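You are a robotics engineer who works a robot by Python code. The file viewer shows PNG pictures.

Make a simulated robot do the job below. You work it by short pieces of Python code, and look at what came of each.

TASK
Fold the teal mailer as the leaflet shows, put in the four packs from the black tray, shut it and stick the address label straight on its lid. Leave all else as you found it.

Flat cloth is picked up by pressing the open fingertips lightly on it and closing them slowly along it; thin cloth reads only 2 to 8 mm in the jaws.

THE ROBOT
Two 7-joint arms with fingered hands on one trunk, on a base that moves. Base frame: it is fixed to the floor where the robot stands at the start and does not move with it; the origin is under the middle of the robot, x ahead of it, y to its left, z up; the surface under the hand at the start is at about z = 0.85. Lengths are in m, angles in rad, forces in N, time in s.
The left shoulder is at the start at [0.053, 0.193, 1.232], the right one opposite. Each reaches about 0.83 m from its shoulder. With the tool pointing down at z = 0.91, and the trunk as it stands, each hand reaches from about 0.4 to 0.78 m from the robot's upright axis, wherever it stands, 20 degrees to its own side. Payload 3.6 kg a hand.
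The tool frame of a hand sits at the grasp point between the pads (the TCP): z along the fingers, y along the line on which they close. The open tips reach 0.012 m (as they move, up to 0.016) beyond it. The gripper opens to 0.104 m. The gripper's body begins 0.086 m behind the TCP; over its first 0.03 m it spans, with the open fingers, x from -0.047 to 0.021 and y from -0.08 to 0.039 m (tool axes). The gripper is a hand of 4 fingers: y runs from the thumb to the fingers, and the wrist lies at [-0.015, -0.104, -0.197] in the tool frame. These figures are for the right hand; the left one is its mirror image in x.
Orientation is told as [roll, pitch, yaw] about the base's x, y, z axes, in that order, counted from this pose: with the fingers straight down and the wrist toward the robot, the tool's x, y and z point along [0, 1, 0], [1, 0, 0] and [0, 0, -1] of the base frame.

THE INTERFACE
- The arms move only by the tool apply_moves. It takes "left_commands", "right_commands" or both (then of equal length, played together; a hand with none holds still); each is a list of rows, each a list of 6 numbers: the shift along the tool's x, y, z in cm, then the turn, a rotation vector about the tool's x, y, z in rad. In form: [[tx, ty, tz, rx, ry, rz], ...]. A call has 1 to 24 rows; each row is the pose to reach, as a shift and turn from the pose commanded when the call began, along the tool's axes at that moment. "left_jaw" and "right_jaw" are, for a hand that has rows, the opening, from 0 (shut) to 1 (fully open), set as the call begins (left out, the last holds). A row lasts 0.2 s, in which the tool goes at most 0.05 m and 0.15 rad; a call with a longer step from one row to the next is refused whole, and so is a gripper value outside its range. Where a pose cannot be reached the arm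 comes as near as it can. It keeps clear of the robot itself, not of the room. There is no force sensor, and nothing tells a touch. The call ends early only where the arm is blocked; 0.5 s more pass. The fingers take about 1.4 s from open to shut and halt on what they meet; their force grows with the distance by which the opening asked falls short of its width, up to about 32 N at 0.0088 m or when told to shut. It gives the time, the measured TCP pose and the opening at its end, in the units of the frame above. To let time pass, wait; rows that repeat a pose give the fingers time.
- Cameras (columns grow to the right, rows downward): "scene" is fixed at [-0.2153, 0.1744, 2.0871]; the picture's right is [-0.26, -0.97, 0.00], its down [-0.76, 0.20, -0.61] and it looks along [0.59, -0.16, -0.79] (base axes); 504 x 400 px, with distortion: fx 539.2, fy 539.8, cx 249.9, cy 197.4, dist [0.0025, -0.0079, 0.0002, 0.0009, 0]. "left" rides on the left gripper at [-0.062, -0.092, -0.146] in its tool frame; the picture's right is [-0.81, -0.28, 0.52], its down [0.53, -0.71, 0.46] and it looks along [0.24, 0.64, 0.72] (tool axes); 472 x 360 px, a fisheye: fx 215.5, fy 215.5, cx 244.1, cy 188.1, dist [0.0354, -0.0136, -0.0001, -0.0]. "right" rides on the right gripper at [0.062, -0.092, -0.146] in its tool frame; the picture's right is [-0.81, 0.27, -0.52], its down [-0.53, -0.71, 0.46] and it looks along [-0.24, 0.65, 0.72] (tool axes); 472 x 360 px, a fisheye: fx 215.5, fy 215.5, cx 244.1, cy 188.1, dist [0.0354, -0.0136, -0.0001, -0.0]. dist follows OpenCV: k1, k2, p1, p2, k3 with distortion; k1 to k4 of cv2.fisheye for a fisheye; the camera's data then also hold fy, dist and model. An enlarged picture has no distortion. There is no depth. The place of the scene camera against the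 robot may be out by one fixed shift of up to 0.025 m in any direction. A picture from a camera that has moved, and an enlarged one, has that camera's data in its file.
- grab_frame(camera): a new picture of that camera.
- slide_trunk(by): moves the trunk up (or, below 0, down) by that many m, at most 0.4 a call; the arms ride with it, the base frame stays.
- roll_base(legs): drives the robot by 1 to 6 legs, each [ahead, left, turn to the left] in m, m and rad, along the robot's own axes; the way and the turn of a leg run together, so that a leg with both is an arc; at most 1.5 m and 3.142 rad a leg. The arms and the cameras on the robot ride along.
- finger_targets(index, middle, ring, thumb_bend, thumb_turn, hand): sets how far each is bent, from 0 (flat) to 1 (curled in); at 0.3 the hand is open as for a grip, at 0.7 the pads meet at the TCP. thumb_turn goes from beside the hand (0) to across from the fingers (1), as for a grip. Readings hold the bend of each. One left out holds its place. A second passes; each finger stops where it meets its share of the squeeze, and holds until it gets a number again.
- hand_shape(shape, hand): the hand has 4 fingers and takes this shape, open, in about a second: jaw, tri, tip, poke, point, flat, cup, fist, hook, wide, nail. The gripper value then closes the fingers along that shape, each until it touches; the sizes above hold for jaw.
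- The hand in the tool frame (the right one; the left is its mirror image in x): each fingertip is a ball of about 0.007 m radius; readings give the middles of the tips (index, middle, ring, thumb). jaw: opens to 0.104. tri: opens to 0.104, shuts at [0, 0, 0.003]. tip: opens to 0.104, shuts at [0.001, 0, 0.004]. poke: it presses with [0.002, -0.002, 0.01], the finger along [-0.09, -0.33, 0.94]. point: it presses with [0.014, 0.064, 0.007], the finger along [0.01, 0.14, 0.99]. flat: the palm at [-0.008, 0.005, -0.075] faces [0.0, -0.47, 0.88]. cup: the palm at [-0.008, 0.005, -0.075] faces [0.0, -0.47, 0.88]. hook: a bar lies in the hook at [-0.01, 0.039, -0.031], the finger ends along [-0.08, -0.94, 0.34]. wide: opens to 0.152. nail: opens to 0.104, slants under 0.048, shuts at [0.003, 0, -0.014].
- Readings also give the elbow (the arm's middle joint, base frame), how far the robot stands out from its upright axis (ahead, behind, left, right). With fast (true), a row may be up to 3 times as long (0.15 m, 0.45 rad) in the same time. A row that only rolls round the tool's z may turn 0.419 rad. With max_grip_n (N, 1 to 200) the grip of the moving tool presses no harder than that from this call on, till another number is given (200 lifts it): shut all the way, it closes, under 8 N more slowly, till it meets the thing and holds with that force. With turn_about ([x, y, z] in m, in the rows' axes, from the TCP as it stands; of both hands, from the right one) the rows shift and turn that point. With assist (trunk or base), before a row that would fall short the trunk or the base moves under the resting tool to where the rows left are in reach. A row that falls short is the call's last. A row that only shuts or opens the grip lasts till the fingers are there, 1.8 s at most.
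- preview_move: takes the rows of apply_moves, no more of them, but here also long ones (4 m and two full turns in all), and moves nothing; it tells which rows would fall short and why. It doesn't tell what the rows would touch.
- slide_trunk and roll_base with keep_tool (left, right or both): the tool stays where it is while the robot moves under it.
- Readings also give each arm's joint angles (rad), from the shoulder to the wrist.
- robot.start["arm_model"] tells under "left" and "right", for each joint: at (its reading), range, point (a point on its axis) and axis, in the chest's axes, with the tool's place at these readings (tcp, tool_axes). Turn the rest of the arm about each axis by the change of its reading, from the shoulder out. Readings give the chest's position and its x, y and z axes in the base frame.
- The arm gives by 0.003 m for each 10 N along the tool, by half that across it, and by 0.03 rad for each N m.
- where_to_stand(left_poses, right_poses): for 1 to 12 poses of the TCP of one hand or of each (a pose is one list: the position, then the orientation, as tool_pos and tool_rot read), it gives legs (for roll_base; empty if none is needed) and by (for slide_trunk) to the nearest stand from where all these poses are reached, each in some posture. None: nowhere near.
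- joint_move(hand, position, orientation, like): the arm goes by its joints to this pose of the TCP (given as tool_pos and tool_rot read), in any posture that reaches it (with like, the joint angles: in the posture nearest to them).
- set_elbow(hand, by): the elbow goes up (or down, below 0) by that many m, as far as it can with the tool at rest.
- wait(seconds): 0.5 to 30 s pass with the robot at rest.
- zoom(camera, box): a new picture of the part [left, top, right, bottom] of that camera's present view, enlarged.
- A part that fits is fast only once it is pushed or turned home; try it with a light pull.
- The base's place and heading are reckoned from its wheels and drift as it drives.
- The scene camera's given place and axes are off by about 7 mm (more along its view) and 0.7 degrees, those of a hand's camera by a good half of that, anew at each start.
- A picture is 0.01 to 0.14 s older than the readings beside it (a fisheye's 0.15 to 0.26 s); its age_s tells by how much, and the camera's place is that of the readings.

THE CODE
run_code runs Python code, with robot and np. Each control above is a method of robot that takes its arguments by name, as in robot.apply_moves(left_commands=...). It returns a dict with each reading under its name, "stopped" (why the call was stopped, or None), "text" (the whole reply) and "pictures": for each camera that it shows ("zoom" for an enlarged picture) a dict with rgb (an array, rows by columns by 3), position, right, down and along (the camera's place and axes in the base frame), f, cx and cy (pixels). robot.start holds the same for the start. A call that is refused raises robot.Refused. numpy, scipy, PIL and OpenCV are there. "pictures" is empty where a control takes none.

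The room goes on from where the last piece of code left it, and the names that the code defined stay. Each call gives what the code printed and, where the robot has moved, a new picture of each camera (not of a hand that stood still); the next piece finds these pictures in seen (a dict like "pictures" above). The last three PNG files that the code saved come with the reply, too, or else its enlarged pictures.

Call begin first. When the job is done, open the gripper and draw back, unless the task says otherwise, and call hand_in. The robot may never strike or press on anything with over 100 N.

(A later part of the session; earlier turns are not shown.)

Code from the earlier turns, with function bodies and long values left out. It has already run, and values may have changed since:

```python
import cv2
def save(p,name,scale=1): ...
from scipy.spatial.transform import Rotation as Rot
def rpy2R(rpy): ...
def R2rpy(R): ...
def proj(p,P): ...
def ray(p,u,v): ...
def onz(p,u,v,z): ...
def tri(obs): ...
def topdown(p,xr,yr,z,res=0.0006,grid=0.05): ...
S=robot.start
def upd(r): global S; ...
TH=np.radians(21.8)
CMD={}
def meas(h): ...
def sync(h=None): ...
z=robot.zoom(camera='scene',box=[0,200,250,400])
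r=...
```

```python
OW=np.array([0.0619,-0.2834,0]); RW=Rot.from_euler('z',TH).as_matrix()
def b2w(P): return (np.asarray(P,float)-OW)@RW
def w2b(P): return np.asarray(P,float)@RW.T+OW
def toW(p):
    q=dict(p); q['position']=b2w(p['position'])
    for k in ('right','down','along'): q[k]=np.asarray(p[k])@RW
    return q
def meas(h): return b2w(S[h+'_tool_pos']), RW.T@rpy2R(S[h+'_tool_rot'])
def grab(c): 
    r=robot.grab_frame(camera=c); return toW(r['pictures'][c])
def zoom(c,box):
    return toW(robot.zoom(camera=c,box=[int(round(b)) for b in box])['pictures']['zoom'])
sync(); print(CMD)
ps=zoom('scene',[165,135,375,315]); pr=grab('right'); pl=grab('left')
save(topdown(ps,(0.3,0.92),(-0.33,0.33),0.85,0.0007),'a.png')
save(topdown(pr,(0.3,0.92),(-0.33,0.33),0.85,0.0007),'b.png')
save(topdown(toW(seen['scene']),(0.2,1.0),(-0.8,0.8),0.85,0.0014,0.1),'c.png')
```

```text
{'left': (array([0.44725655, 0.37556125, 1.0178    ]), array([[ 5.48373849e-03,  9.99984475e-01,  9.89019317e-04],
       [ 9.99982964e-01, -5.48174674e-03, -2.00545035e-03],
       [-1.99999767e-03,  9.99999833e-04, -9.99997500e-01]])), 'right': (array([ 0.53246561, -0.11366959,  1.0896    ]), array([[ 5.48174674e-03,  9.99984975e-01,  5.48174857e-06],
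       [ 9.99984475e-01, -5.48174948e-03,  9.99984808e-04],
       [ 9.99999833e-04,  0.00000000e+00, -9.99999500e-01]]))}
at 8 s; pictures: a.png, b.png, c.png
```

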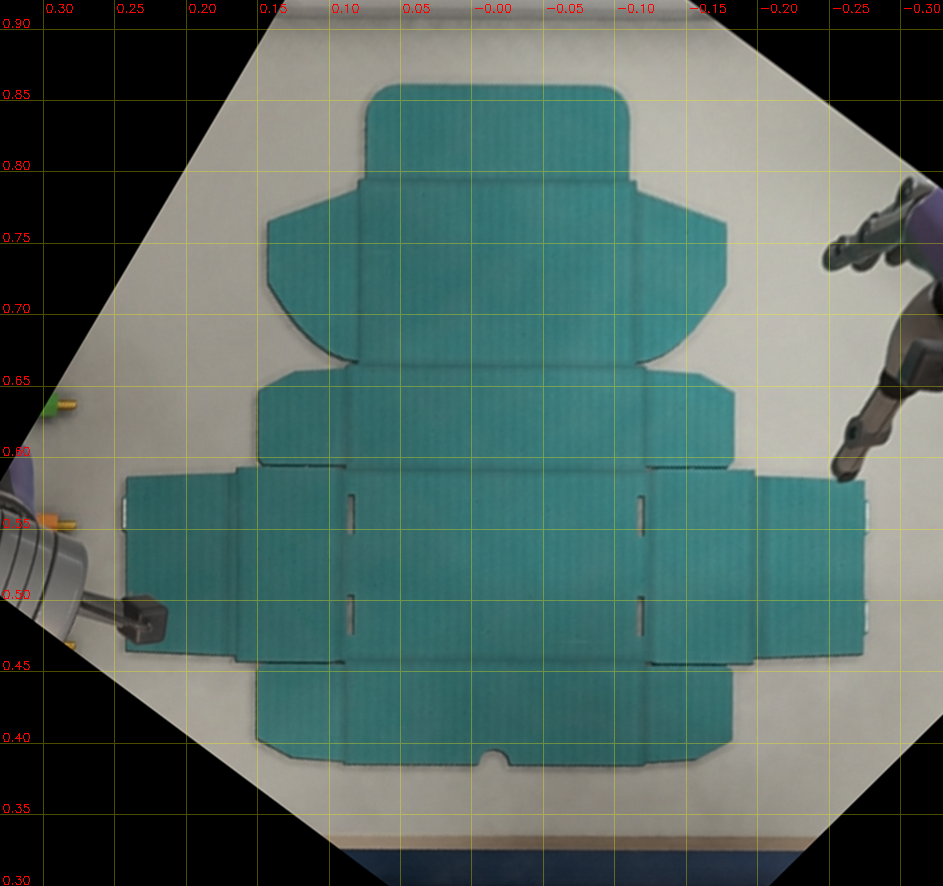

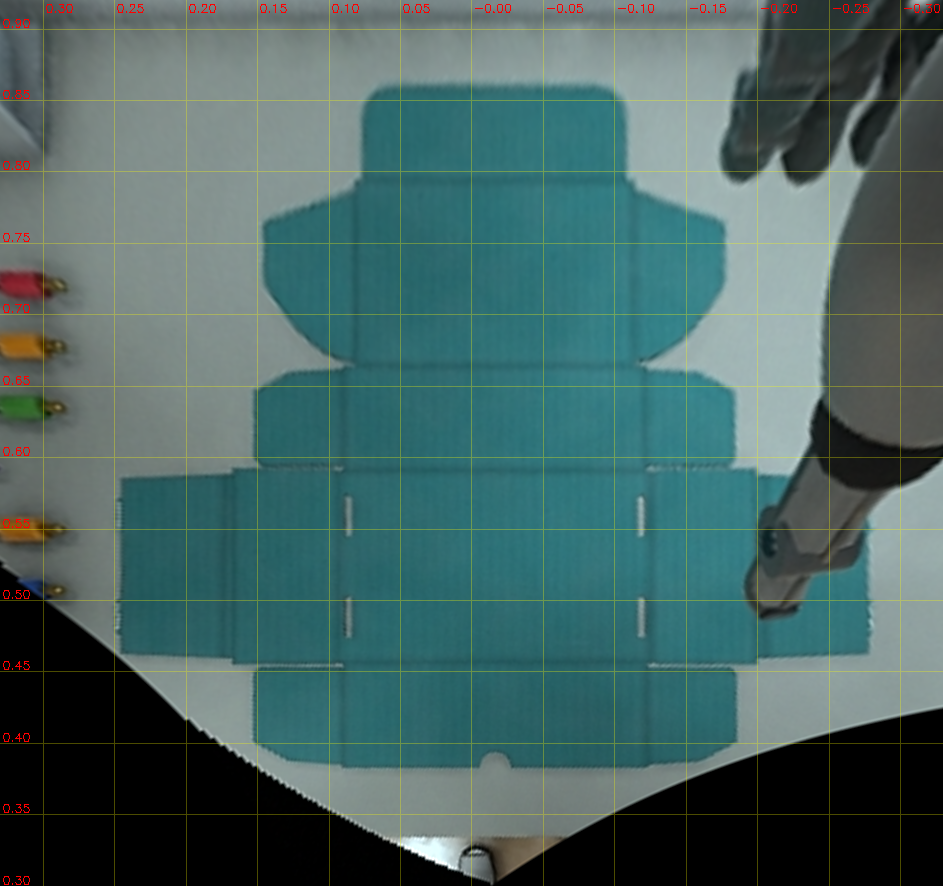

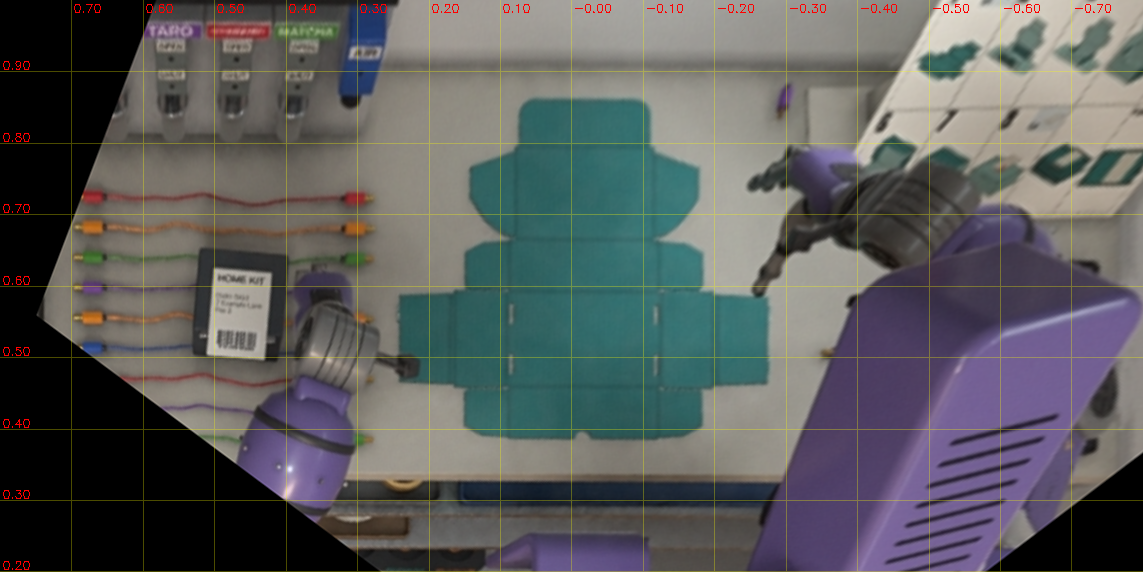

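```python
from scipy.spatial.transform import Slerp
np.set_printoptions(precision=4,suppress=True,linewidth=150)
def RR(roll=0,pitch=0,yaw=0): return rpy2R(np.radians([roll,pitch,yaw]))
def Rax(ax,deg): 
    a={'x':[1,0,0],'y':[0,1,0],'z':[0,0,1]}[ax] if isinstance(ax,str) else np.asarray(ax)/np.linalg.norm(ax)
    return Rot.from_rotvec(np.array(a,float)*np.radians(deg)).as_matrix()
def interp(a,b,t):
    rv=Rot.from_matrix(a[1].T@b[1]).as_rotvec()
    return (a[0]+(b[0]-a[0])*t, a[1]@Rot.from_rotvec(rv*t).as_matrix())
def mkrow(c,p):
    return [float(v) for v in list(c[1].T@(p[0]-c[0])*100)+list(Rot.from_matrix(c[1].T@p[1]).as_rotvec())]
def norm_wp(h,w):
    if w is None: return None
    if isinstance(w,tuple): w=[w]
    out=[];last=CMD[h]
    for p,R in w:
        last=(np.array(last[0] if p is None else p,float), last[1] if R is None else R); out.append(last)
    return out
def plan(L,R,step,rstep):
    W={h:norm_wp(h,w) for h,w in (('left',L),('right',R)) if w is not None}
    n=max(len(w) for w in W.values())
    for h in W: W[h]=W[h]+[W[h][-1]]*(n-len(W[h]))
    rows={h:[] for h in W}; cur={h:CMD[h] for h in W}
    for i in range(n):
        k=1
        for h in W:
            k=max(k,int(np.ceil(np.linalg.norm(W[h][i][0]-cur[h][0])/step-1e-6)),int(np.ceil(Rot.from_matrix(cur[h][1].T@W[h][i][1]).magnitude()/rstep-1e-6)))
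        for h in W:
            rows[h]+=[interp(cur[h],W[h][i],(j+1)/k) for j in range(k)]; cur[h]=W[h][i]
    return rows
def status(hs=('left','right')):
    for h in hs:
        p,R=meas(h); e=p-CMD[h][0]; er=np.degrees(Rot.from_matrix(R@CMD[h][1].T).as_rotvec())
        print(h[0],'pos',p,'rpy',np.degrees(R2rpy(R)).round(1),'err mm',(e*1000).round(1),'deg',er.round(1),'gap',S[h+'_finger_gap'],'q',np.round(S[h+'_joint angles'],2))
class Stop(Exception): pass
LAST={}
def go(L=None,R=None,step=0.03,rstep=0.12,lj=None,rj=None,quiet=False,**kw):
    rows=plan(L,R,step,rstep); n=len(next(iter(rows.values())))
    for i in range(0,n,24):
        a=dict(kw)
        for h in rows:
            a[h+'_commands']=[mkrow(CMD[h],p) for p in rows[h][i:i+24]]
        if lj is not None and i==0: a['left_jaw']=float(lj)
        if rj is not None and i==0: a['right_jaw']=float(rj)
        r=upd(robot.apply_moves(**a))
        for c,p in r['pictures'].items(): LAST[c]=toW(p)
        if r['stopped']:
            for h in rows: CMD[h]=rows[h][min(i+23,n-1)]
            status(list(rows)); print('STOPPED:',r['stopped'])
            for h in rows: sync(h)
            raise Stop(r['stopped'])
        for h in rows: CMD[h]=rows[h][min(i+23,n-1)]
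    if not quiet: status(list(rows))
    return r
def shape(h,s): return upd(robot.hand_shape(shape=s,hand=h))
def tips(h):
    p,R=meas(h); return p+np.array(S[h+'_fingertips'])@R.T
def zat(c,P,half,p=None):
    p=p or grab(c); u,v=proj(p,P); H,W_=p['rgb'].shape[:2]
    return zoom(c,[max(0,u-half),max(0,v-half*H/W_),min(W_,u+half),min(H,v+half*H/W_)])
r=shape('right','nail'); print(r['text'])
r=go(L=([0.45,0.16,1.02],RR()),R=([0.53,-0.10,0.97],RR()),rj=0.3)
print(r['text'])
save(zat('left',CMD['right'][0]+[0,0,0.03],60),'a.png',2)
save(zat('right',CMD['right'][0],50),'b.png',1.5)
```

```text
time_s: 8.4
left_tool_pos: [0.3373, 0.2316, 1.0178]
left_tool_rot: [-0.002, -0.001, 0.375]
left_finger_gap: 0.1036
left_shape: jaw
left_bend: [0.3, 0.3, 0.3, 0.3, 0.97]
left_fingertips: [[-0.006, 0.0571, 0.0027], [0.0118, 0.0591, 0.0045], [0.0272, 0.0597, 0.0], [0.0, -0.0589, 0.0019]]
left_joint angles: [0.44, 1.03, 0.257, 2.107, 0.986, -1.484, 0.332]
left_elbow: [-0.0205, 0.1776, 1.0789]
right_tool_pos: [0.5982, -0.1909, 1.0895]
right_tool_rot: [0.001, -0.002, 0.375]
right_finger_gap: 0.0976
right_shape: nail
right_bend: [0.31, 0.92, 0.93, 0.3, 0.97]
right_fingertips: [[0.0001, 0.0576, 0.0016], [-0.0098, -0.0034, -0.0455], [-0.0252, -0.0062, -0.052], [-0.0002, -0.0593, 0.0024]]
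right_joint angles: [1.641, 0.642, -0.998, 1.96, -2.281, 1.728, -2.105]
right_elbow: [0.4851, -0.5051, 1.165]
trunk travel left (down, up): [-0.46, 0.076]
robot x, y, heading: [0.0619, -0.2834, 0.375]
stands out: [0.598, 0.26, 0.538, 0.434]
chest position: [0.0983, -0.2707, 1.2396]
chest axes: [[0.8631, 0.3404, -0.3731], [-0.3669, 0.9303, 0.0], [0.3471, 0.1369, 0.9278]]
l pos [0.4478 0.159  1.0188] rpy [ 0.2 -0.1 -0.1] err mm [-2.2 -1.  -1.2] deg [ 0.2 -0.1 -0.1] gap 0.1036 q [ 1.06  0.74 -0.58  2.35  0.65 -1.85  0.91]
r pos [ 0.5301 -0.0991  0.9691] rpy [-0.1 -0.1  0.2] err mm [ 0.1  0.9 -0.9] deg [-0.1 -0.1  0.2] gap 0.0313 q [ 1.44  0.65 -1.14  1.95 -2.5   1.52 -2.03]
time_s: 10.7
left_tool_pos: [0.4186, 0.0305, 1.0188]
left_tool_rot: [0.003, -0.001, 0.378]
left_finger_gap: 0.1036
left_shape: jaw
left_bend: [0.3, 0.3, 0.3, 0.3, 0.97]
left_fingertips: [[-0.006, 0.0571, 0.0027], [0.0118, 0.0591, 0.0045], [0.0272, 0.0597, 0.0], [0.0, -0.0589, 0.0019]]
left_joint angles: [1.061, 0.74, -0.578, 2.347, 0.648, -1.85, 0.911]
left_elbow: [0.1297, 0.1623, 1.0564]
right_tool_pos: [0.5909, -0.1786, 0.9691]
right_tool_rot: [-0.002, -0.001, 0.384]
right_finger_gap: 0.0313
right_shape: nail
right_bend: [0.7, 0.93, 0.95, 0.5, 1.0]
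right_fingertips: [[0.0019, 0.0227, -0.0143], [-0.0089, -0.0028, -0.0468], [-0.0255, -0.0069, -0.0552], [0.0018, -0.0242, -0.0152]]
right_joint angles: [1.44, 0.653, -1.145, 1.953, -2.505, 1.522, -2.032]
right_elbow: [0.4657, -0.5111, 1.1106]
left joints allow a turn about the tool's z of: [4.014, -1.745]
right joints allow a turn about the tool's z of: [5.236, -0.698]
trunk travel left (down, up): [-0.46, 0.076]
robot x, y, heading: [0.0619, -0.2834, 0.375]
stands out: [0.593, 0.26, 0.467, 0.432]
chest position: [0.0977, -0.2714, 1.2382]
chest axes: [[0.8622, 0.3401, -0.3753], [-0.3669, 0.9303, 0.0001], [0.3491, 0.1376, 0.9269]]
at 11 s; pictures: scene, right, left, a.png, b.png
```

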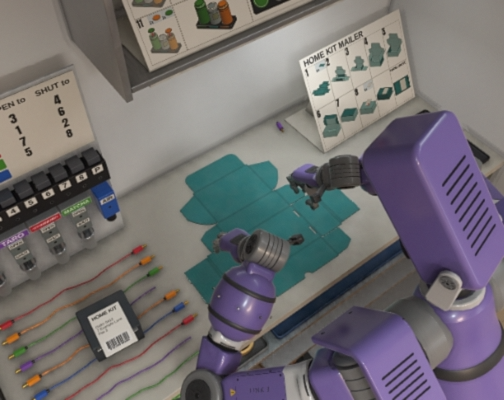

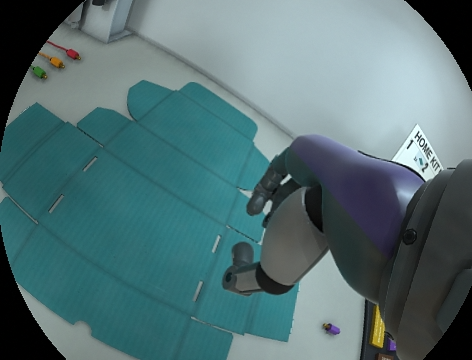

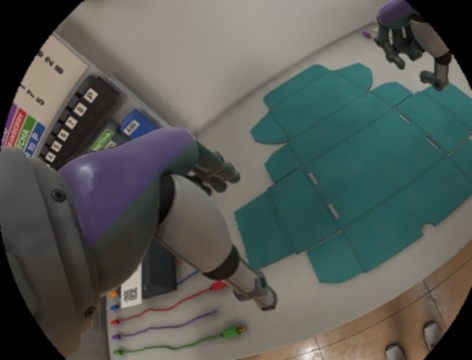

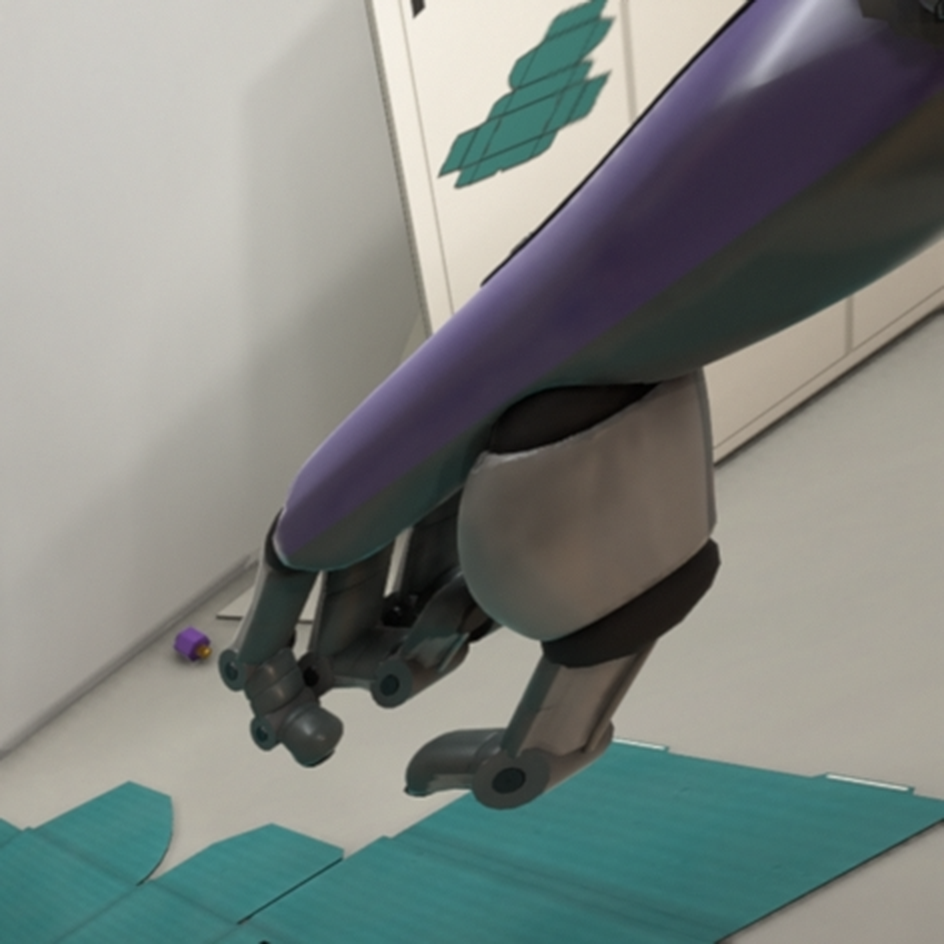

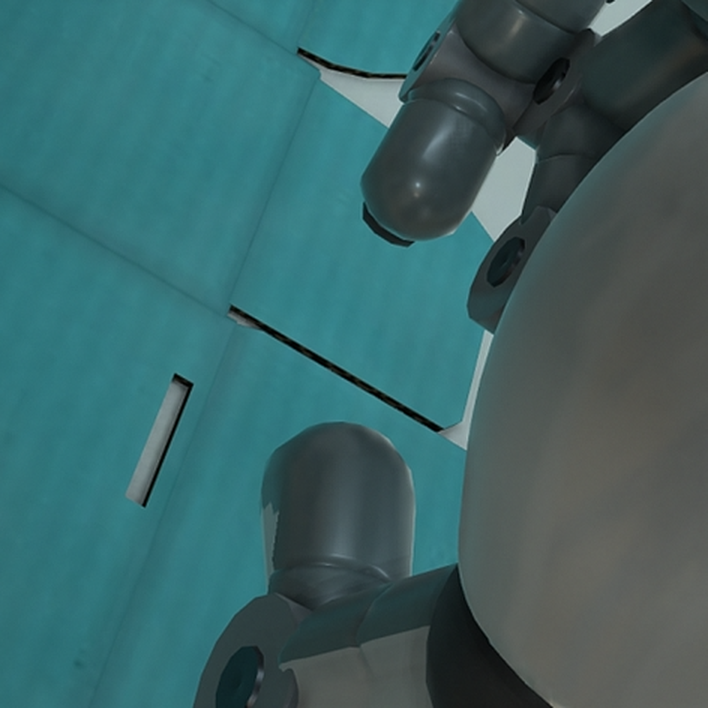

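```python
def planeview(p,O,ex,ey,xr,yr,res,grid=0.01,lab=1000):
    xs=np.arange(xr[0],xr[1],res); ys=np.arange(yr[0],yr[1],res)
    X,Y=np.meshgrid(xs,ys)
    uv=proj(p,np.asarray(O)+X[...,None]*np.asarray(ex)+Y[...,None]*np.asarray(ey)).astype(np.float32)
    im=cv2.remap(p['rgb'],uv[...,0],uv[...,1],cv2.INTER_CUBIC)
    if grid:
        ov=im.copy()
        gx=np.arange(np.ceil(xr[0]/grid)*grid,xr[1],grid); gy=np.arange(np.ceil(yr[0]/grid)*grid,yr[1],grid)
        for x in gx: c=int(round((x-xr[0])/res)); cv2.line(ov,(c,0),(c,im.shape[0]),(255,255,0),1)
        for y in gy: r=int(round((y-yr[0])/res)); cv2.line(ov,(0,r),(im.shape[1],r),(255,255,0),1)
        im=cv2.addWeighted(ov,0.25,im,0.75,0)
        k=max(1,int(np.ceil(30*res/grid)))
        for x in gx[::k]: cv2.putText(im,'%d'%round(x*lab),(int((x-xr[0])/res)+1,10),0,0.35,(255,0,0),1)
        for y in gy[::k]: cv2.putText(im,'%d'%round(y*lab),(1,int((y-yr[0])/res)-1),0,0.35,(255,0,0),1)
    return im
go(L=([0.50,0.22,1.0],RR(0,0,-25)),R=([0.55,-0.07,1.05],RR(20,0,10)))
def side(yr=(-0.09,0.09),zr=(-0.09,0.025),res=0.00035):
    p,R=meas('right'); z=zat('left',p+R@[0,0,-0.03],65)
    im=planeview(z,p+R[:,0]*0.002,R[:,1],R[:,2],yr,zr,res)
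    for t in S['right_fingertips']:
        cv2.circle(im,(int((t[1]-yr[0])/res),int((t[2]-zr[0])/res)),2,(255,0,0),-1)
    return im
pl=grab('left'); p,R=meas('right'); print(R.T@(pl['position']-p), proj(pl,p))
save(side(),'a.png')
```

```text
l pos [0.4985 0.22   0.9988] rpy [ -0.   -0.2 -24.8] err mm [-1.5  0.  -1.2] deg [-0.1 -0.2  0.2] gap 0.1037 q [ 0.98  0.92 -0.44  2.04  1.01 -1.39  0.26]
r pos [ 0.5502 -0.0686  1.0501] rpy [19.8 -0.2  9.9] err mm [0.2 1.4 0.1] deg [-0.1 -0.3 -0.1] gap 0.0313 q [ 1.48  0.7  -0.94  1.86 -2.12  1.28 -2.22]
[ 0.3102 -0.1118  0.0101] [339.4758   4.2527]
at 12 s; pictures: scene, right, left, a.png
```

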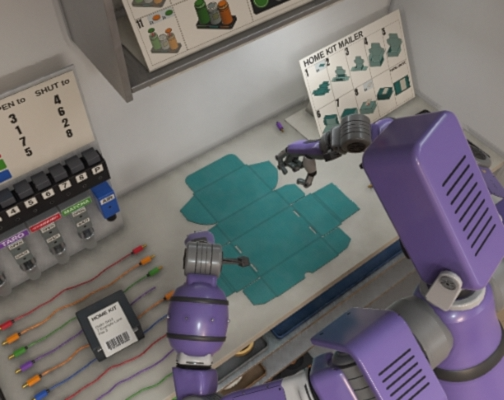

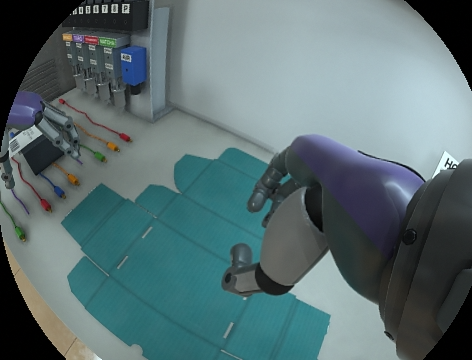

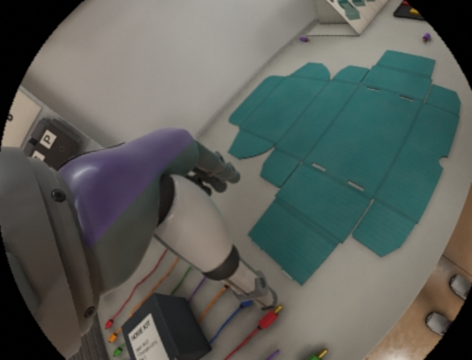

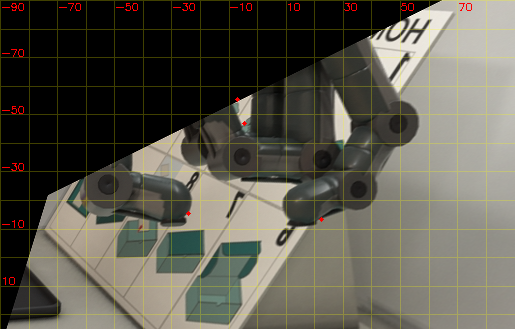

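```python
go(L=([0.52,0.17,1.05],RR(-12,0,-25)),R=([0.54,-0.07,1.00],RR(30,0,20)))
pl=grab('left'); p,R=meas('right'); print(R.T@(pl['position']-p), proj(pl,p))
ims=[]
def rec(name):
    im=side((-0.09,0.11),(-0.11,0.025),0.0004); cv2.putText(im,name,(20,im.shape[0]-8),0,0.6,(255,255,255),2); ims.append(im); print(name,S['right_finger_gap'],S['right_bend'],S['right_fingertips'])
def grip(h,v,n=1,**kw):
    a={h+'_commands':[[0]*6]*n,h+'_jaw':float(v)}; a.update(kw)
    return upd(robot.apply_moves(**a))
rec('nail .3')
grip('right',0.45); rec('nail .45')
grip('right',0.1); rec('nail .1')
grip('right',1); rec('nail 1')
shape('right','poke'); rec('poke')
shape('right','point'); rec('point')
save(np.vstack([np.hstack(ims[i:i+2]) for i in (0,2,4)]),'a.png')
ims=[]
shape('right','jaw'); rec('jaw 1')
grip('right',0.15); rec('jaw .15')
shape('right','tip'); grip('right',0.15); rec('tip .15')
shape('right','hook'); rec('hook')
shape('right','flat'); rec('flat')
shape('right','wide'); rec('wide')
save(np.vstack([np.hstack(ims[i:i+2]) for i in (0,2,4)]),'b.png')
```

```text
l pos [0.5176 0.1683 1.0491] rpy [-12.    0.3 -24.9] err mm [-2.4 -1.7 -0.9] deg [0.1 0.3 0.1] gap 0.1037 q [ 1.18  0.77 -0.45  1.9   1.16 -1.51  0.33]
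r pos [ 0.5412 -0.0688  1.    ] rpy [30.  -0.3 19.7] err mm [1.2 1.2 0. ] deg [ 0.1 -0.3 -0.3] gap 0.0313 q [ 1.32  0.74 -0.9   1.75 -1.87  1.03 -2.54]
[ 0.3401 -0.0287 -0.0411] [356.4681 111.2994]
nail .3 0.0313 [0.7, 0.93, 0.95, 0.5, 1.0] [[0.0027, 0.0226, -0.0132], [-0.0089, -0.0043, -0.0469], [-0.0255, -0.0069, -0.0552], [0.0018, -0.0242, -0.0152]]
nail .45 0.0472 [0.61, 0.93, 0.95, 0.39, 1.0] [[0.001, 0.03, -0.0133], [-0.0089, -0.0043, -0.0469], [-0.0255, -0.0069, -0.0552], [0.001, -0.0304, -0.0142]]
nail .1 0.0102 [0.74, 0.93, 0.95, 0.5, 1.0] [[0.0027, 0.0133, -0.0141], [-0.0089, -0.0043, -0.0469], [-0.0255, -0.0069, -0.0552], [0.0034, -0.0129, -0.015]]
nail 1 0.1018 [0.31, 0.93, 0.95, 0.3, 0.97] [[0.0003, 0.0574, 0.0031], [-0.0089, -0.0043, -0.0469], [-0.0255, -0.0069, -0.0552], [0.0004, -0.0595, 0.0016]]
poke 0.0 [0.7, 0.9, 0.91, 1.0, 0.95] [[0.0028, 0.0037, 0.0039], [-0.0088, -0.0032, -0.0416], [-0.0252, -0.0071, -0.0491], [0.0093, 0.0005, -0.0389]]
point 0.0 [0.28, 0.99, 0.96, 1.0, 0.62] [[0.0135, 0.0605, 0.0025], [-0.0102, -0.0066, -0.0566], [-0.0249, -0.0113, -0.0565], [0.0192, 0.0334, -0.0265]]
jaw 1 0.0957 [0.31, 0.33, 0.34, 0.33, 0.97] [[0.0053, 0.0573, 0.0039], [-0.0116, 0.0546, 0.0054], [-0.0271, 0.0539, 0.0021], [0.0006, -0.0574, 0.0018]]
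jaw .15 0.0172 [0.66, 0.65, 0.64, 0.63, 1.0] [[0.0062, 0.0138, 0.0036], [-0.0121, 0.0142, 0.0046], [-0.0274, 0.0155, 0.0001], [0.0004, -0.0146, 0.0016]]
tip .15 0.0132 [0.64, 0.93, 0.95, 0.65, 1.0] [[-0.0003, 0.0141, 0.004], [-0.0084, -0.0042, -0.0475], [-0.0251, -0.0061, -0.0546], [0.0001, -0.0155, 0.0029]]
hook 0.0401 [0.58, 0.52, 0.55, 0.35, 0.16] [[0.0084, 0.0339, -0.015], [-0.01, 0.0369, -0.0096], [-0.0275, 0.0343, -0.0143], [0.0488, 0.0497, -0.0417]]
flat 0.0001 [0.01, 0.02, 0.05, 0.34, 0.12] [[0.0118, 0.0947, -0.022], [-0.0105, 0.1032, -0.0159], [-0.0323, 0.0922, -0.0179], [0.041, 0.0563, -0.0474]]
wide 0.127 [0.13, 0.15, 0.1, 0.02, 0.78] [[0.0058, 0.084, -0.0146], [-0.0102, 0.0844, -0.0133], [-0.0278, 0.0864, -0.0173], [0.0091, -0.076, -0.0096]]
at 31 s; pictures: scene, right, left, a.png, b.png
```

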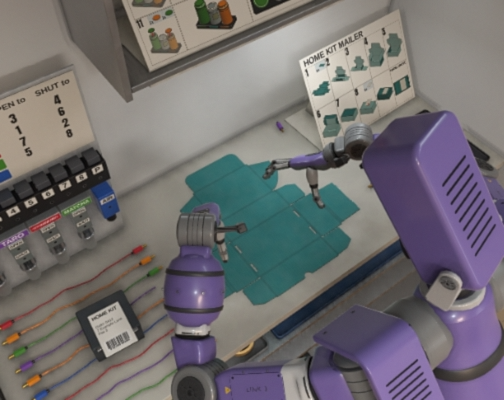

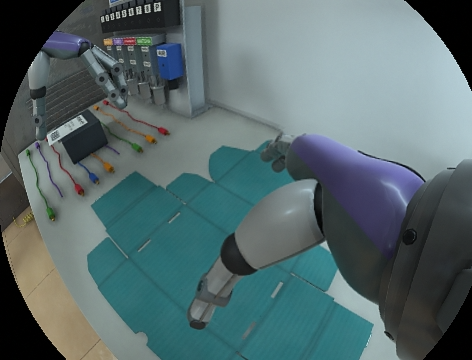

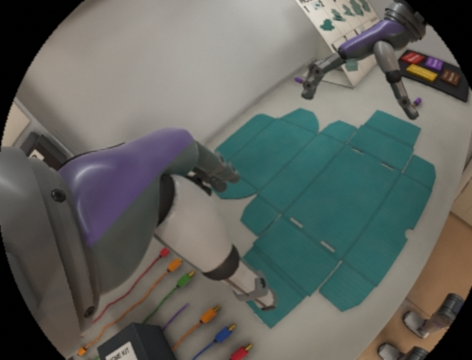

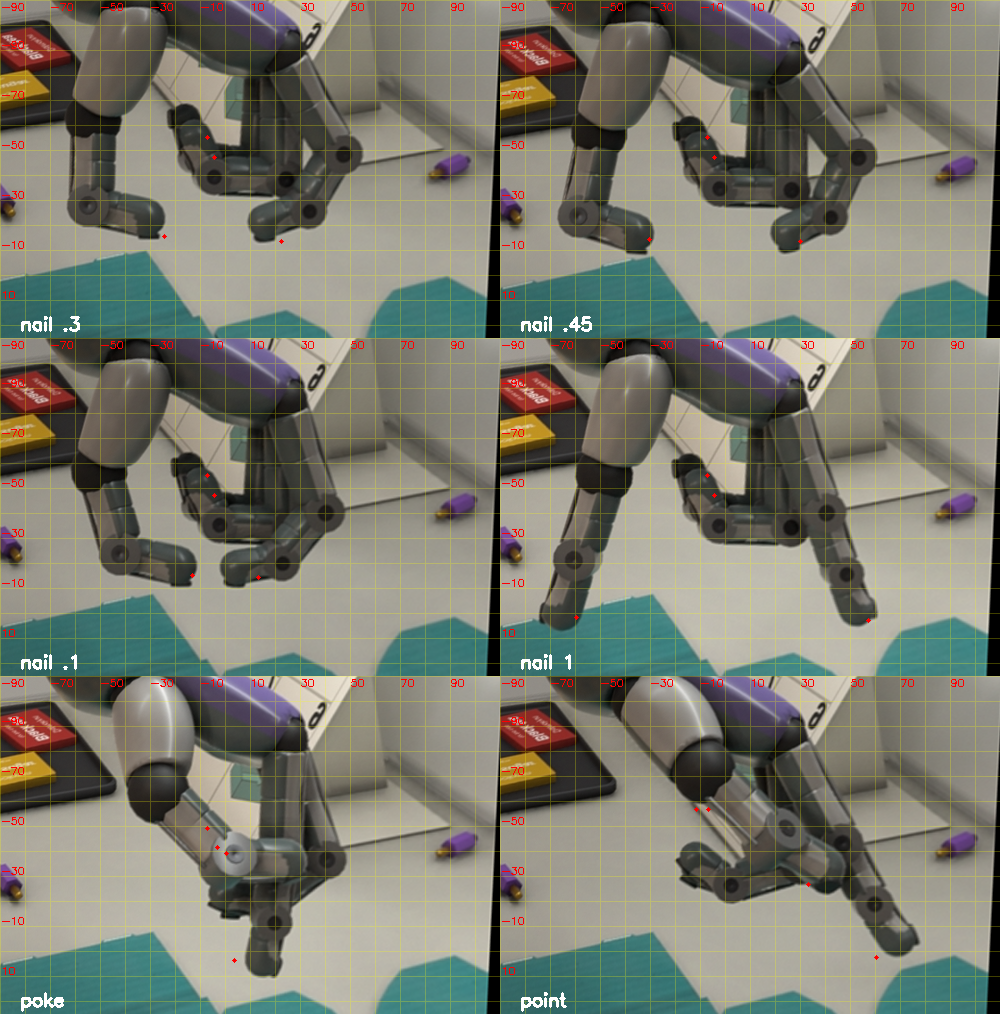

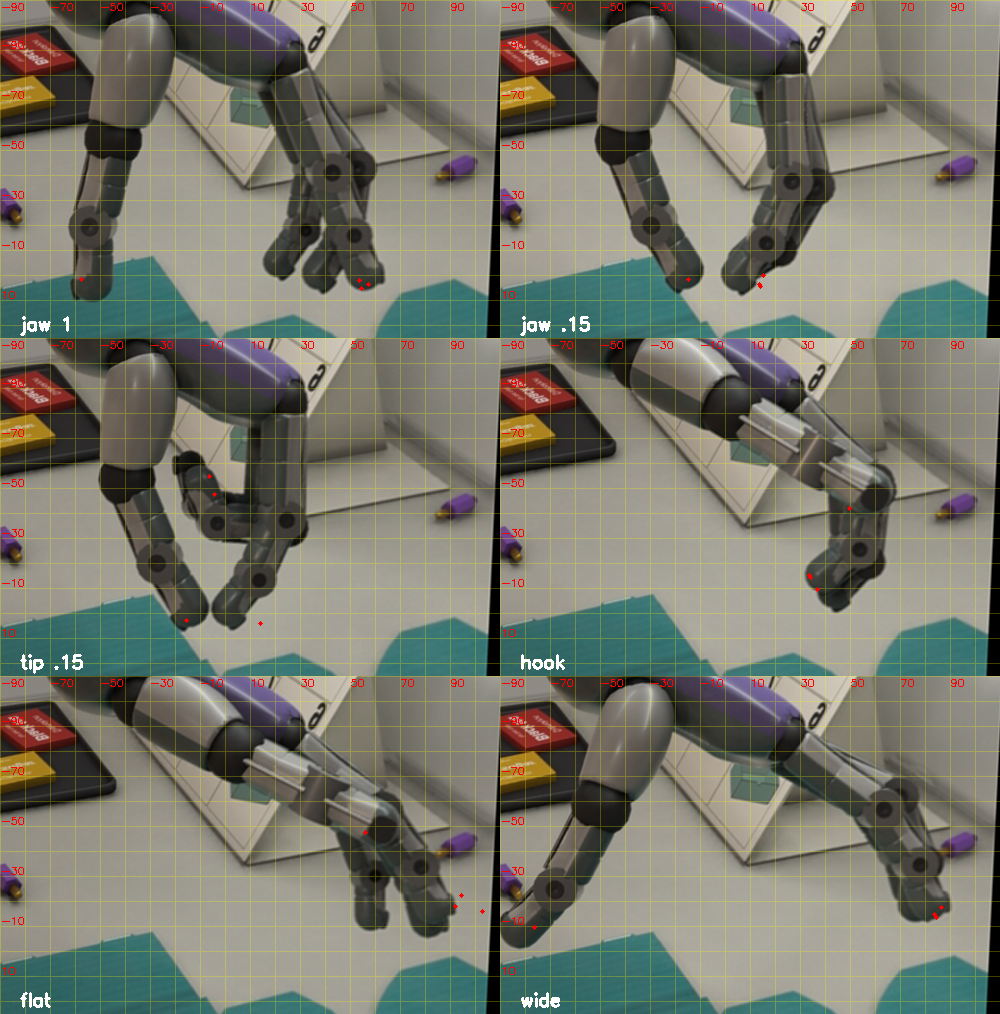

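```python
shape('right','jaw')
VIEWS=[]
def snap():
    upd(robot.wait(seconds=0.5))
    for h in ('left','right'):
        VIEWS.append((h,grab(h),meas(h)))
poses=[(([0.52,0.17,1.05],RR(-12,0,-25)),([0.54,-0.17,1.05],RR(12,0,25))),
(([0.55,0.13,0.95],RR(0,0,0)),([0.55,-0.16,0.95],RR(0,0,0))),
(([0.62,0.13,0.95],RR(0,15,-20)),([0.62,-0.16,0.95],RR(0,15,20))),
(([0.50,0.14,0.95],RR(-20,0,-50)),([0.50,-0.17,0.95],RR(20,0,50))),
(([0.48,0.12,0.93],RR(0,-25,-10)),([0.48,-0.15,0.93],RR(0,-25,10))),
(([0.58,0.14,1.08],RR(10,10,15)),([0.58,-0.17,1.08],RR(-10,10,-15))),
(([0.62,0.14,1.0],RR(-10,10,-60)),([0.62,-0.17,1.0],RR(10,10,60))),
(([0.50,0.16,1.0],RR(0,0,0)),([0.50,-0.19,1.0],RR(0,0,0)))]
for a,b in poses:
    try: go(L=a,R=b,lj=1,rj=1)
    except Stop: pass
    snap()
VIEWS.append(('scene',zoom('scene',[165,135,375,315]),None))
VIEWS.append(('scene',ps,None))
print(len(VIEWS))
```

```text
l pos [0.5174 0.1687 1.0488] rpy [-12.    0.3 -24.9] err mm [-2.6 -1.3 -1.2] deg [0.1 0.2 0.1] gap 0.1037 q [ 1.17  0.77 -0.45  1.9   1.16 -1.5   0.33]
r pos [ 0.5403 -0.1702  1.0507] rpy [12.  -0.2 25.1] err mm [ 0.3 -0.2  0.7] deg [ 0.1 -0.1  0.1] gap 0.0953 q [ 1.47  0.91 -0.88  1.8  -1.82  1.24 -2.77]
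l pos [0.549  0.1298 0.9477] rpy [-0.2  0.   0.1] err mm [-1.  -0.2 -2.3] deg [-0.2 -0.   0.1] gap 0.1037 q [ 1.11  0.56 -0.73  1.89  0.46 -1.56  0.79]
r pos [ 0.5502 -0.1584  0.9509] rpy [-0.1 -0.3 -0.1] err mm [0.2 1.6 0.9] deg [-0.1 -0.3 -0.1] gap 0.0953 q [ 1.36  0.77 -1.08  1.89 -2.48  1.38 -2.16]
l pos [0.6193 0.1296 0.9472] rpy [  0.2  15.2 -20.1] err mm [-0.7 -0.4 -2.8] deg [ 0.2  0.2 -0.2] gap 0.1037 q [ 1.43  0.37 -0.77  1.22  0.8  -1.5   0.17]
r pos [ 0.6206 -0.1599  0.949 ] rpy [ 0.1 15.2 20. ] err mm [ 0.6  0.1 -1. ] deg [ 0.   0.2 -0. ] gap 0.0953 q [ 1.59  0.51 -1.11  1.2  -2.06  1.33 -2.9 ]
l pos [0.5589 0.1348 0.9482] rpy [-10.9   8.8 -35.7] err mm [58.9 -5.2 -1.8] deg [12.7  0.3 13.5] gap 0.1037 q [ 1.23  0.55 -0.62  1.5   1.08 -1.46 -0.  ]
r pos [ 0.5681 -0.1616  0.9499] rpy [ 8.9 10.1 32.9] err mm [68.1  8.4 -0.1] deg [-15.    0.2 -16. ] gap 0.0953 q [ 1.8   0.78 -1.57  1.45 -1.57  0.97 -3.01]
l pos [0.5444 0.1144 0.9243] rpy [ 13.2 -23.3  -2. ] err mm [64.4 -5.6 -5.7] deg [12.2  0.5 13.3] gap 0.1037 q [ 0.85  0.48 -0.84  2.01 -0.26 -1.42  0.84]
r pos [ 0.555  -0.1457  0.9244] rpy [-16.  -23.4   0.4] err mm [75.   4.3 -5.6] deg [-14.7   0.2 -16.1] gap 0.0953 q [ 2.06  0.5  -2.31  1.97 -2.86  1.41 -1.19]
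l pos [0.6404 0.1255 1.0781] rpy [21.4  5.4 29.7] err mm [ 60.4 -14.5  -1.9] deg [12.2  0.  13.1] gap 0.1037 q [ 1.67 -0.02 -0.65  0.93 -0.   -1.96  0.66]
r pos [ 0.65   -0.1516  1.0783] rpy [-23.8   4.9 -33.5] err mm [70.  18.4 -1.7] deg [-14.6   1.  -16.7] gap 0.0953 q [ 2.17  0.08 -1.98  0.77 -1.8   1.6  -2.07]
l pos [0.6668 0.1452 1.021 ] rpy [  6.   19.8 -23.2] err mm [46.8  5.2 21. ] deg [18.2 -3.  32.4] gap 0.1037 q [ 1.65  0.1  -0.47  0.74  0.48 -1.61 -0.21]
r pos [ 0.6737 -0.1718  1.0288] rpy [-10.8  19.2  14.4] err mm [53.7 -1.8 28.8] deg [-22.   -5.  -39.8] gap 0.0953 q [ 2.05  0.27 -1.77  0.72 -1.6   1.24 -3.01]
l pos [0.5858 0.1105 1.0112] rpy [16.4  0.2 17.4] err mm [ 85.8 -49.5  11.2] deg [16.3  2.7 17.2] gap 0.1037 q [ 1.37  0.21 -0.79  1.56  0.12 -1.98  0.78]
r pos [ 0.603  -0.1333  1.0157] rpy [-19.3  -0.8 -21.6] err mm [103.   56.7  15.7] deg [-19.2   2.8 -21.5] gap 0.0953 q [ 2.21  0.3  -2.05  1.44 -1.97  1.46 -1.69]
18
at 52 s; pictures: scene, right, left, 104_zoom.png
```

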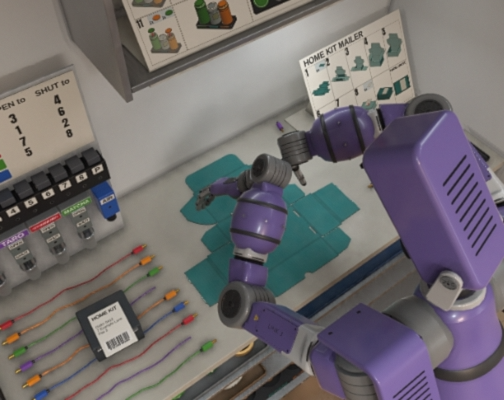

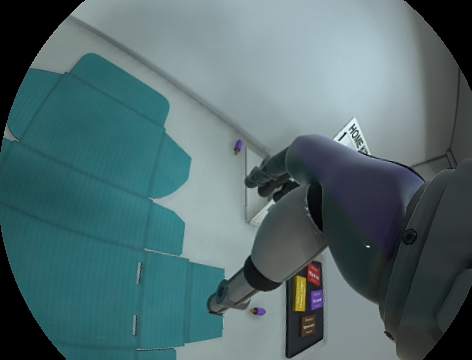

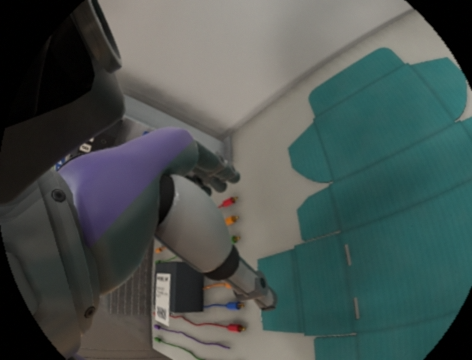

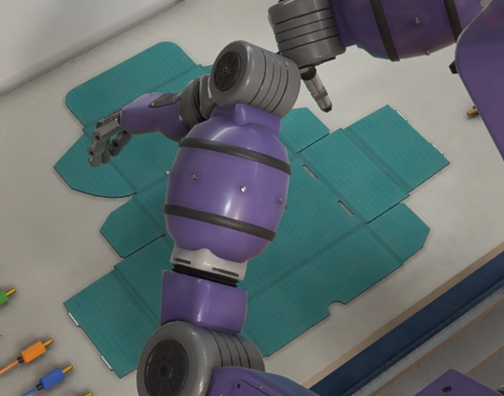

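```python
sync()
rows=plan(None,([0.5,-0.17,1.0],RR(20,0,70)),0.03,0.12)
r=robot.preview_move(right_commands=[mkrow(CMD['right'],p) for p in rows['right']][:24]); print(r)
AM=robot.start['arm_model']
def chest():
    return b2w(S['chest position']), RW.T@np.array(S['chest axes']).T
def fk(h,q,ch=None,full=False):
    m=AM[h]; cp,cR=ch or chest()
    R=np.eye(3); t=np.zeros(3); pts=[];axs=[]
    for i in range(7):
        a=np.array(m['axis'][i]);a=a/np.linalg.norm(a); p=np.array(m['point'][i])
        pts.append(cp+cR@(R@p+t)); axs.append(cR@R@a)
        Ri=Rot.from_rotvec(a*(q[i]-m['at'][i])).as_matrix()
        t=R@(p-Ri@p)+t; R=R@Ri
    P=cp+cR@(R@np.array(m['tcp'])+t); RT=cR@R@np.array(m['tool_axes']).T
    return (P,RT,np.array(pts),np.array(axs)) if full else (P,RT)
for h in ('left','right'):
    P,R=fk(h,S[h+'_joint angles']); p,Rm=meas(h); print(P-p,np.degrees(Rot.from_matrix(R@Rm.T).as_rotvec()))
```

```text
{'stopped': None, 'text': 'right hand would fall short: row 11, 12, 13, 14, 15 (row 11: joint 7 at its end (1 is at the shoulder); short by 0.008 m and 0.122 rad; another posture of the arm reaches the last pose; with assist the robot looks for a place from which the rows are in reach)\nright fingertips at the last pose, as now bent (base frame): [[0.581, -0.198, 0.999], [0.596, -0.196, 0.993], [0.614, -0.195, 0.991], [0.59, -0.315, 0.999]]', 'right hand would fall short': 'row 11, 12, 13, 14, 15 (row 11: joint 7 at its end (1 is at the shoulder); short by 0.008 m and 0.122 rad; another posture of the arm reaches the last pose; with assist the robot looks for a place from which the rows are in reach)', 'right fingertips at the last pose, as now bent (base frame)': [[0.581, -0.198, 0.999], [0.596, -0.196, 0.993], [0.614, -0.195, 0.991], [0.59, -0.315, 0.999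]], 'pictures': {}}
[-0.0001  0.0008  0.0009] [ 0.0161 -0.0288  0.005 ]
[-0.0002  0.0017  0.0003] [0.0864 0.0846 0.0001]
at 55 s; pictures: scene
```

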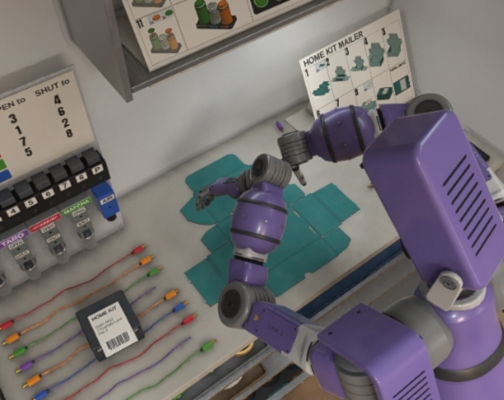

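```python
def go(L=None,R=None,step=0.03,rstep=0.12,lj=None,rj=None,quiet=False,check=True,**kw):
    rows=plan(L,R,step,rstep); n=len(next(iter(rows.values())))
    for i in range(0,n,24):
        a={}
        for h in rows:
            a[h+'_commands']=[mkrow(CMD[h],p) for p in rows[h][i:i+24]]
        if check:
            pv=robot.preview_move(**a)
            bad=[(k,v) for k,v in pv.items() if 'fall short' in k]
            if bad: print('PREVIEW',i,n,bad); raise Stop('preview')
        a.update(kw)
        if lj is not None and i==0: a['left_jaw']=float(lj)
        if rj is not None and i==0: a['right_jaw']=float(rj)
        r=upd(robot.apply_moves(**a))
        for c,p in r['pictures'].items(): LAST[c]=toW(p)
        for h in rows: CMD[h]=rows[h][min(i+23,n-1)]
        extra=[l for l in r['text'].split('\n') if ('short' in l or 'stopped' in l or 'commanded' in l)]
        big=any(np.linalg.norm(meas(h)[0]-CMD[h][0])>0.02 for h in rows)
        if r['stopped'] or extra or big:
            status(list(rows)); print('STOPPED:',r['stopped'],extra)
            for h in rows: sync(h)
            raise Stop(r['stopped'])
    if not quiet: status(list(rows))
    return r
def jmove(h,p,R,like=None):
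    a=dict(hand=h,position=[float(v) for v in w2b(p)],orientation=[float(v) for v in R2rpy(RW@R)])
    if like is not None: a['like']=[float(v) for v in like]
    r=upd(robot.joint_move(**a)); CMD[h]=(np.array(p,float),R); status([h]); print(r['stopped'])
    if r['stopped']: sync(h)
    return r
go(L=([0.48,0.24,1.05],RR(0,0,0)),R=([0.53,-0.13,1.12],RR(0,0,0)))
r=jmove('right',[0.53,-0.13,1.13],RR(0,0,0),like=[1.3,0.6,-0.7,1.9,0.6,-1.8,0.9])
print(r['text'])
```

```text
l pos [0.4806 0.2397 1.051 ] rpy [ 0.1  0.  -0.1] err mm [ 0.6 -0.3  1. ] deg [ 0.1 -0.  -0.1] gap 0.1037 q [ 1.01  0.82 -0.3   2.2   0.78 -1.78  0.65]
r pos [ 0.5304 -0.1305  1.1197] rpy [ 0.1 -0.1 -0.1] err mm [ 0.4 -0.5 -0.3] deg [ 0.1 -0.1 -0.1] gap 0.0953 q [ 2.41  0.77 -1.86  1.96 -1.87  1.24 -1.88]
r pos [ 0.5285 -0.1294  1.1303] rpy [ 0.2 -0.1 -0.3] err mm [-1.5  0.6  0.3] deg [ 0.2 -0.1 -0.3] gap 0.0953 q [ 1.69  0.65 -0.91  1.95  0.93 -1.8   0.98]
None
time_s: 63.2
left_tool_pos: [0.4189, 0.1175, 1.0509]
left_tool_rot: [-0.003, -0.006, 0.38]
left_finger_gap: 0.1037
left_shape: jaw
left_bend: [0.3, 0.3, 0.3, 0.3, 0.97]
left_fingertips: [[-0.006, 0.0571, 0.0027], [0.0118, 0.0591, 0.0045], [0.0272, 0.0597, 0.0], [0.0, -0.0589, 0.0019]]
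left_joint angles: [1.011, 0.829, -0.302, 2.203, 0.791, -1.777, 0.661]
left_elbow: [0.1024, 0.1756, 1.0708]
right_tool_pos: [0.6007, -0.2073, 1.1303]
right_tool_rot: [0.003, -0.001, 0.375]
right_finger_gap: 0.0953
right_shape: jaw
right_bend: [0.31, 0.3, 0.3, 0.34, 0.97]
right_fingertips: [[0.0057, 0.0579, 0.0039], [-0.0114, 0.0589, 0.0035], [-0.0279, 0.0605, -0.0001], [0.0002, -0.0602, 0.0013]]
right_joint angles: [1.689, 0.654, -0.909, 1.953, 0.929, -1.801, 0.981]
right_elbow: [0.4863, -0.5064, 1.1813]
trunk travel left (down, up): [-0.46, 0.076]
robot x, y, heading: [0.0619, -0.2834, 0.375]
stands out: [0.604, 0.26, 0.495, 0.439]
chest position: [0.0975, -0.2706, 1.2389]
chest axes: [[0.8627, 0.3402, -0.3743], [-0.3669, 0.9303, 0.0], [0.3482, 0.1373, 0.9273]]
at 63 s; pictures: scene, right, left
```

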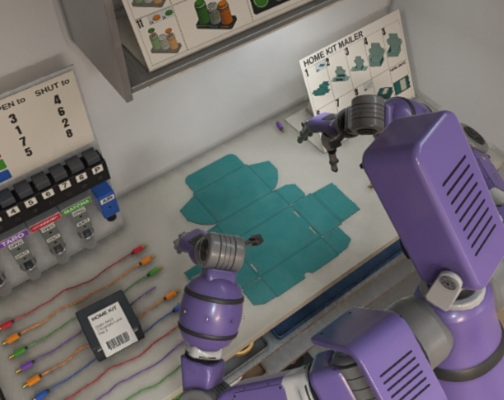

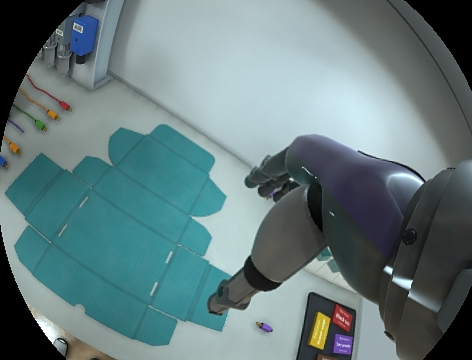

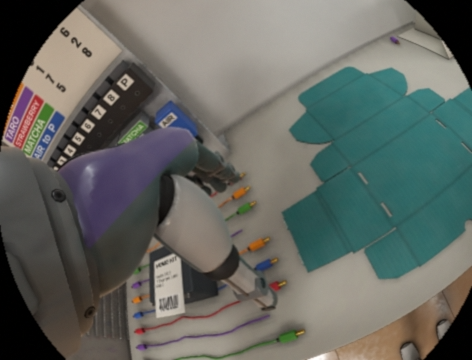

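```python
snap()
poses=[(([0.50,0.16,0.97],RR(-20,0,-50)),([0.50,-0.19,0.97],RR(20,0,50))),
(([0.55,0.16,1.0],RR(0,0,-80)),([0.55,-0.19,1.0],RR(0,0,80))),
(([0.50,0.16,1.0],RR(0,0,0)),([0.50,-0.19,1.0],RR(0,0,0)))]
for a,b in poses:
    try: go(L=a,R=b,lj=1,rj=1)
    except Stop: pass
    snap()
from scipy.optimize import least_squares
def tealness(im):
    f=im.astype(np.float32); s=f.sum(-1)+1
    return np.clip(((f[...,1]+f[...,2])/2-f[...,0])/s*3/0.6,0,1)*(s>60)
XR=(0.33,0.90);YR=(-0.31,0.28);RES=0.0005;ZB=0.851
ref=topdown(ps,XR,YR,ZB,RES,0); reft=tealness(ref)
FE=[(0.560,0.085),(0.489,0.085),(0.560,-0.118),(0.489,-0.118),(0.392,-0.016),(0.395,0.143),(0.395,-0.175),(0.456,0.155),(0.456,-0.187),(0.463,0.241),(0.463,-0.274),(0.586,0.241),(0.584,-0.274),(0.593,0.156),(0.593,-0.19),(0.663,0.115),(0.663,-0.15),(0.764,0.142),(0.764,-0.177),(0.79,0.077),(0.79,-0.113),(0.855,0.068),(0.855,-0.103)]
OBS=[]
for vi,(c,p,tp) in enumerate(VIEWS):
    t=tealness(topdown(p,XR,YR,ZB,RES,0)); n=0
    for fi,(x,y) in enumerate(FE):
        r0=int(round((XR[1]-x)/RES)); c0=int(round((YR[1]-y)/RES)); a=40; m=22
        T=cv2.GaussianBlur(reft,(0,0),2)[r0-a:r0+a,c0-a:c0+a]; I=cv2.GaussianBlur(t,(0,0),1)[r0-a-m:r0+a+m,c0-a-m:c0+a+m]
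        if I.shape!=(2*(a+m),)*2: continue
        M=cv2.matchTemplate(I,T,cv2.TM_CCOEFF_NORMED); _,mx,_,(j,i)=cv2.minMaxLoc(M)
        if mx<(0.85 if fi<4 else 0.97) or min(i,j)<1 or max(i,j)>2*m-1: continue
        di=0.5*(M[i-1,j]-M[i+1,j])/(M[i-1,j]-2*M[i,j]+M[i+1,j]); dj=0.5*(M[i,j-1]-M[i,j+1])/(M[i,j-1]-2*M[i,j]+M[i,j+1])
        P=np.array([x-(i+di-m)*RES,y-(j+dj-m)*RES,ZB]); OBS.append((vi,fi,proj(p,P),P)); n+=1
    print(vi,c,n,end='; ')
```

```text
l pos [0.4992 0.16   0.9705] rpy [-20.1  -0.1 -50. ] err mm [-0.8  0.   0.5] deg [-0.1 -0.  -0. ] gap 0.1037 q [ 1.04  0.64 -0.36  1.62  1.38 -1.54 -0.27]
r pos [ 0.5002 -0.1894  0.9703] rpy [20.2 -0.3 50.1] err mm [0.2 0.6 0.3] deg [ 0.4 -0.   0.1] gap 0.0953 q [ 1.21  0.87 -0.72  1.57  1.66 -1.3  -0.33]
l pos [0.5496 0.1591 1.0001] rpy [  0.3  -0.3 -80.2] err mm [-0.4 -0.9  0.1] deg [-0.2 -0.4 -0.2] gap 0.1037 q [ 1.3   0.55 -0.49  1.41  1.38 -1.65 -0.88]
r pos [ 0.5509 -0.189   1.0006] rpy [ 0.2 -0.3 80.1] err mm [0.9 1.  0.6] deg [0.4 0.1 0.1] gap 0.0953 q [ 1.43  0.7  -0.77  1.35  1.6  -1.5  -0.93]
l pos [0.499  0.1599 1.0013] rpy [-0.5 -0.4  0. ] err mm [-1.  -0.1  1.3] deg [-0.5 -0.4  0. ] gap 0.1037 q [ 1.    0.58 -0.48  2.14  0.5  -1.78  0.7 ]
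r pos [ 0.4998 -0.1892  1.0009] rpy [ 0.2  0.  -0.1] err mm [-0.2  0.8  0.9] deg [ 0.2 -0.  -0.1] gap 0.0953 q [ 1.21  0.87 -0.78  2.13  0.72 -1.57  0.91]
0 left 13; 1 right 18; 2 left 7; 3 right 15; 4 left 9; 5 right 16; 6 left 11; 7 right 16; 8 left 6; 9 right 11; 10 left 10; 11 right 11; 12 left 10; 13 right 17; 14 left 8; 15 right 13; 16 scene 14; 17 scene 23; 18 left 13; 19 right 21; 20 left 8; 21 right 17; 22 left 8; 23 right 15; 24 left 8; 25 right 19;
at 76 s; pictures: scene, right, left
```

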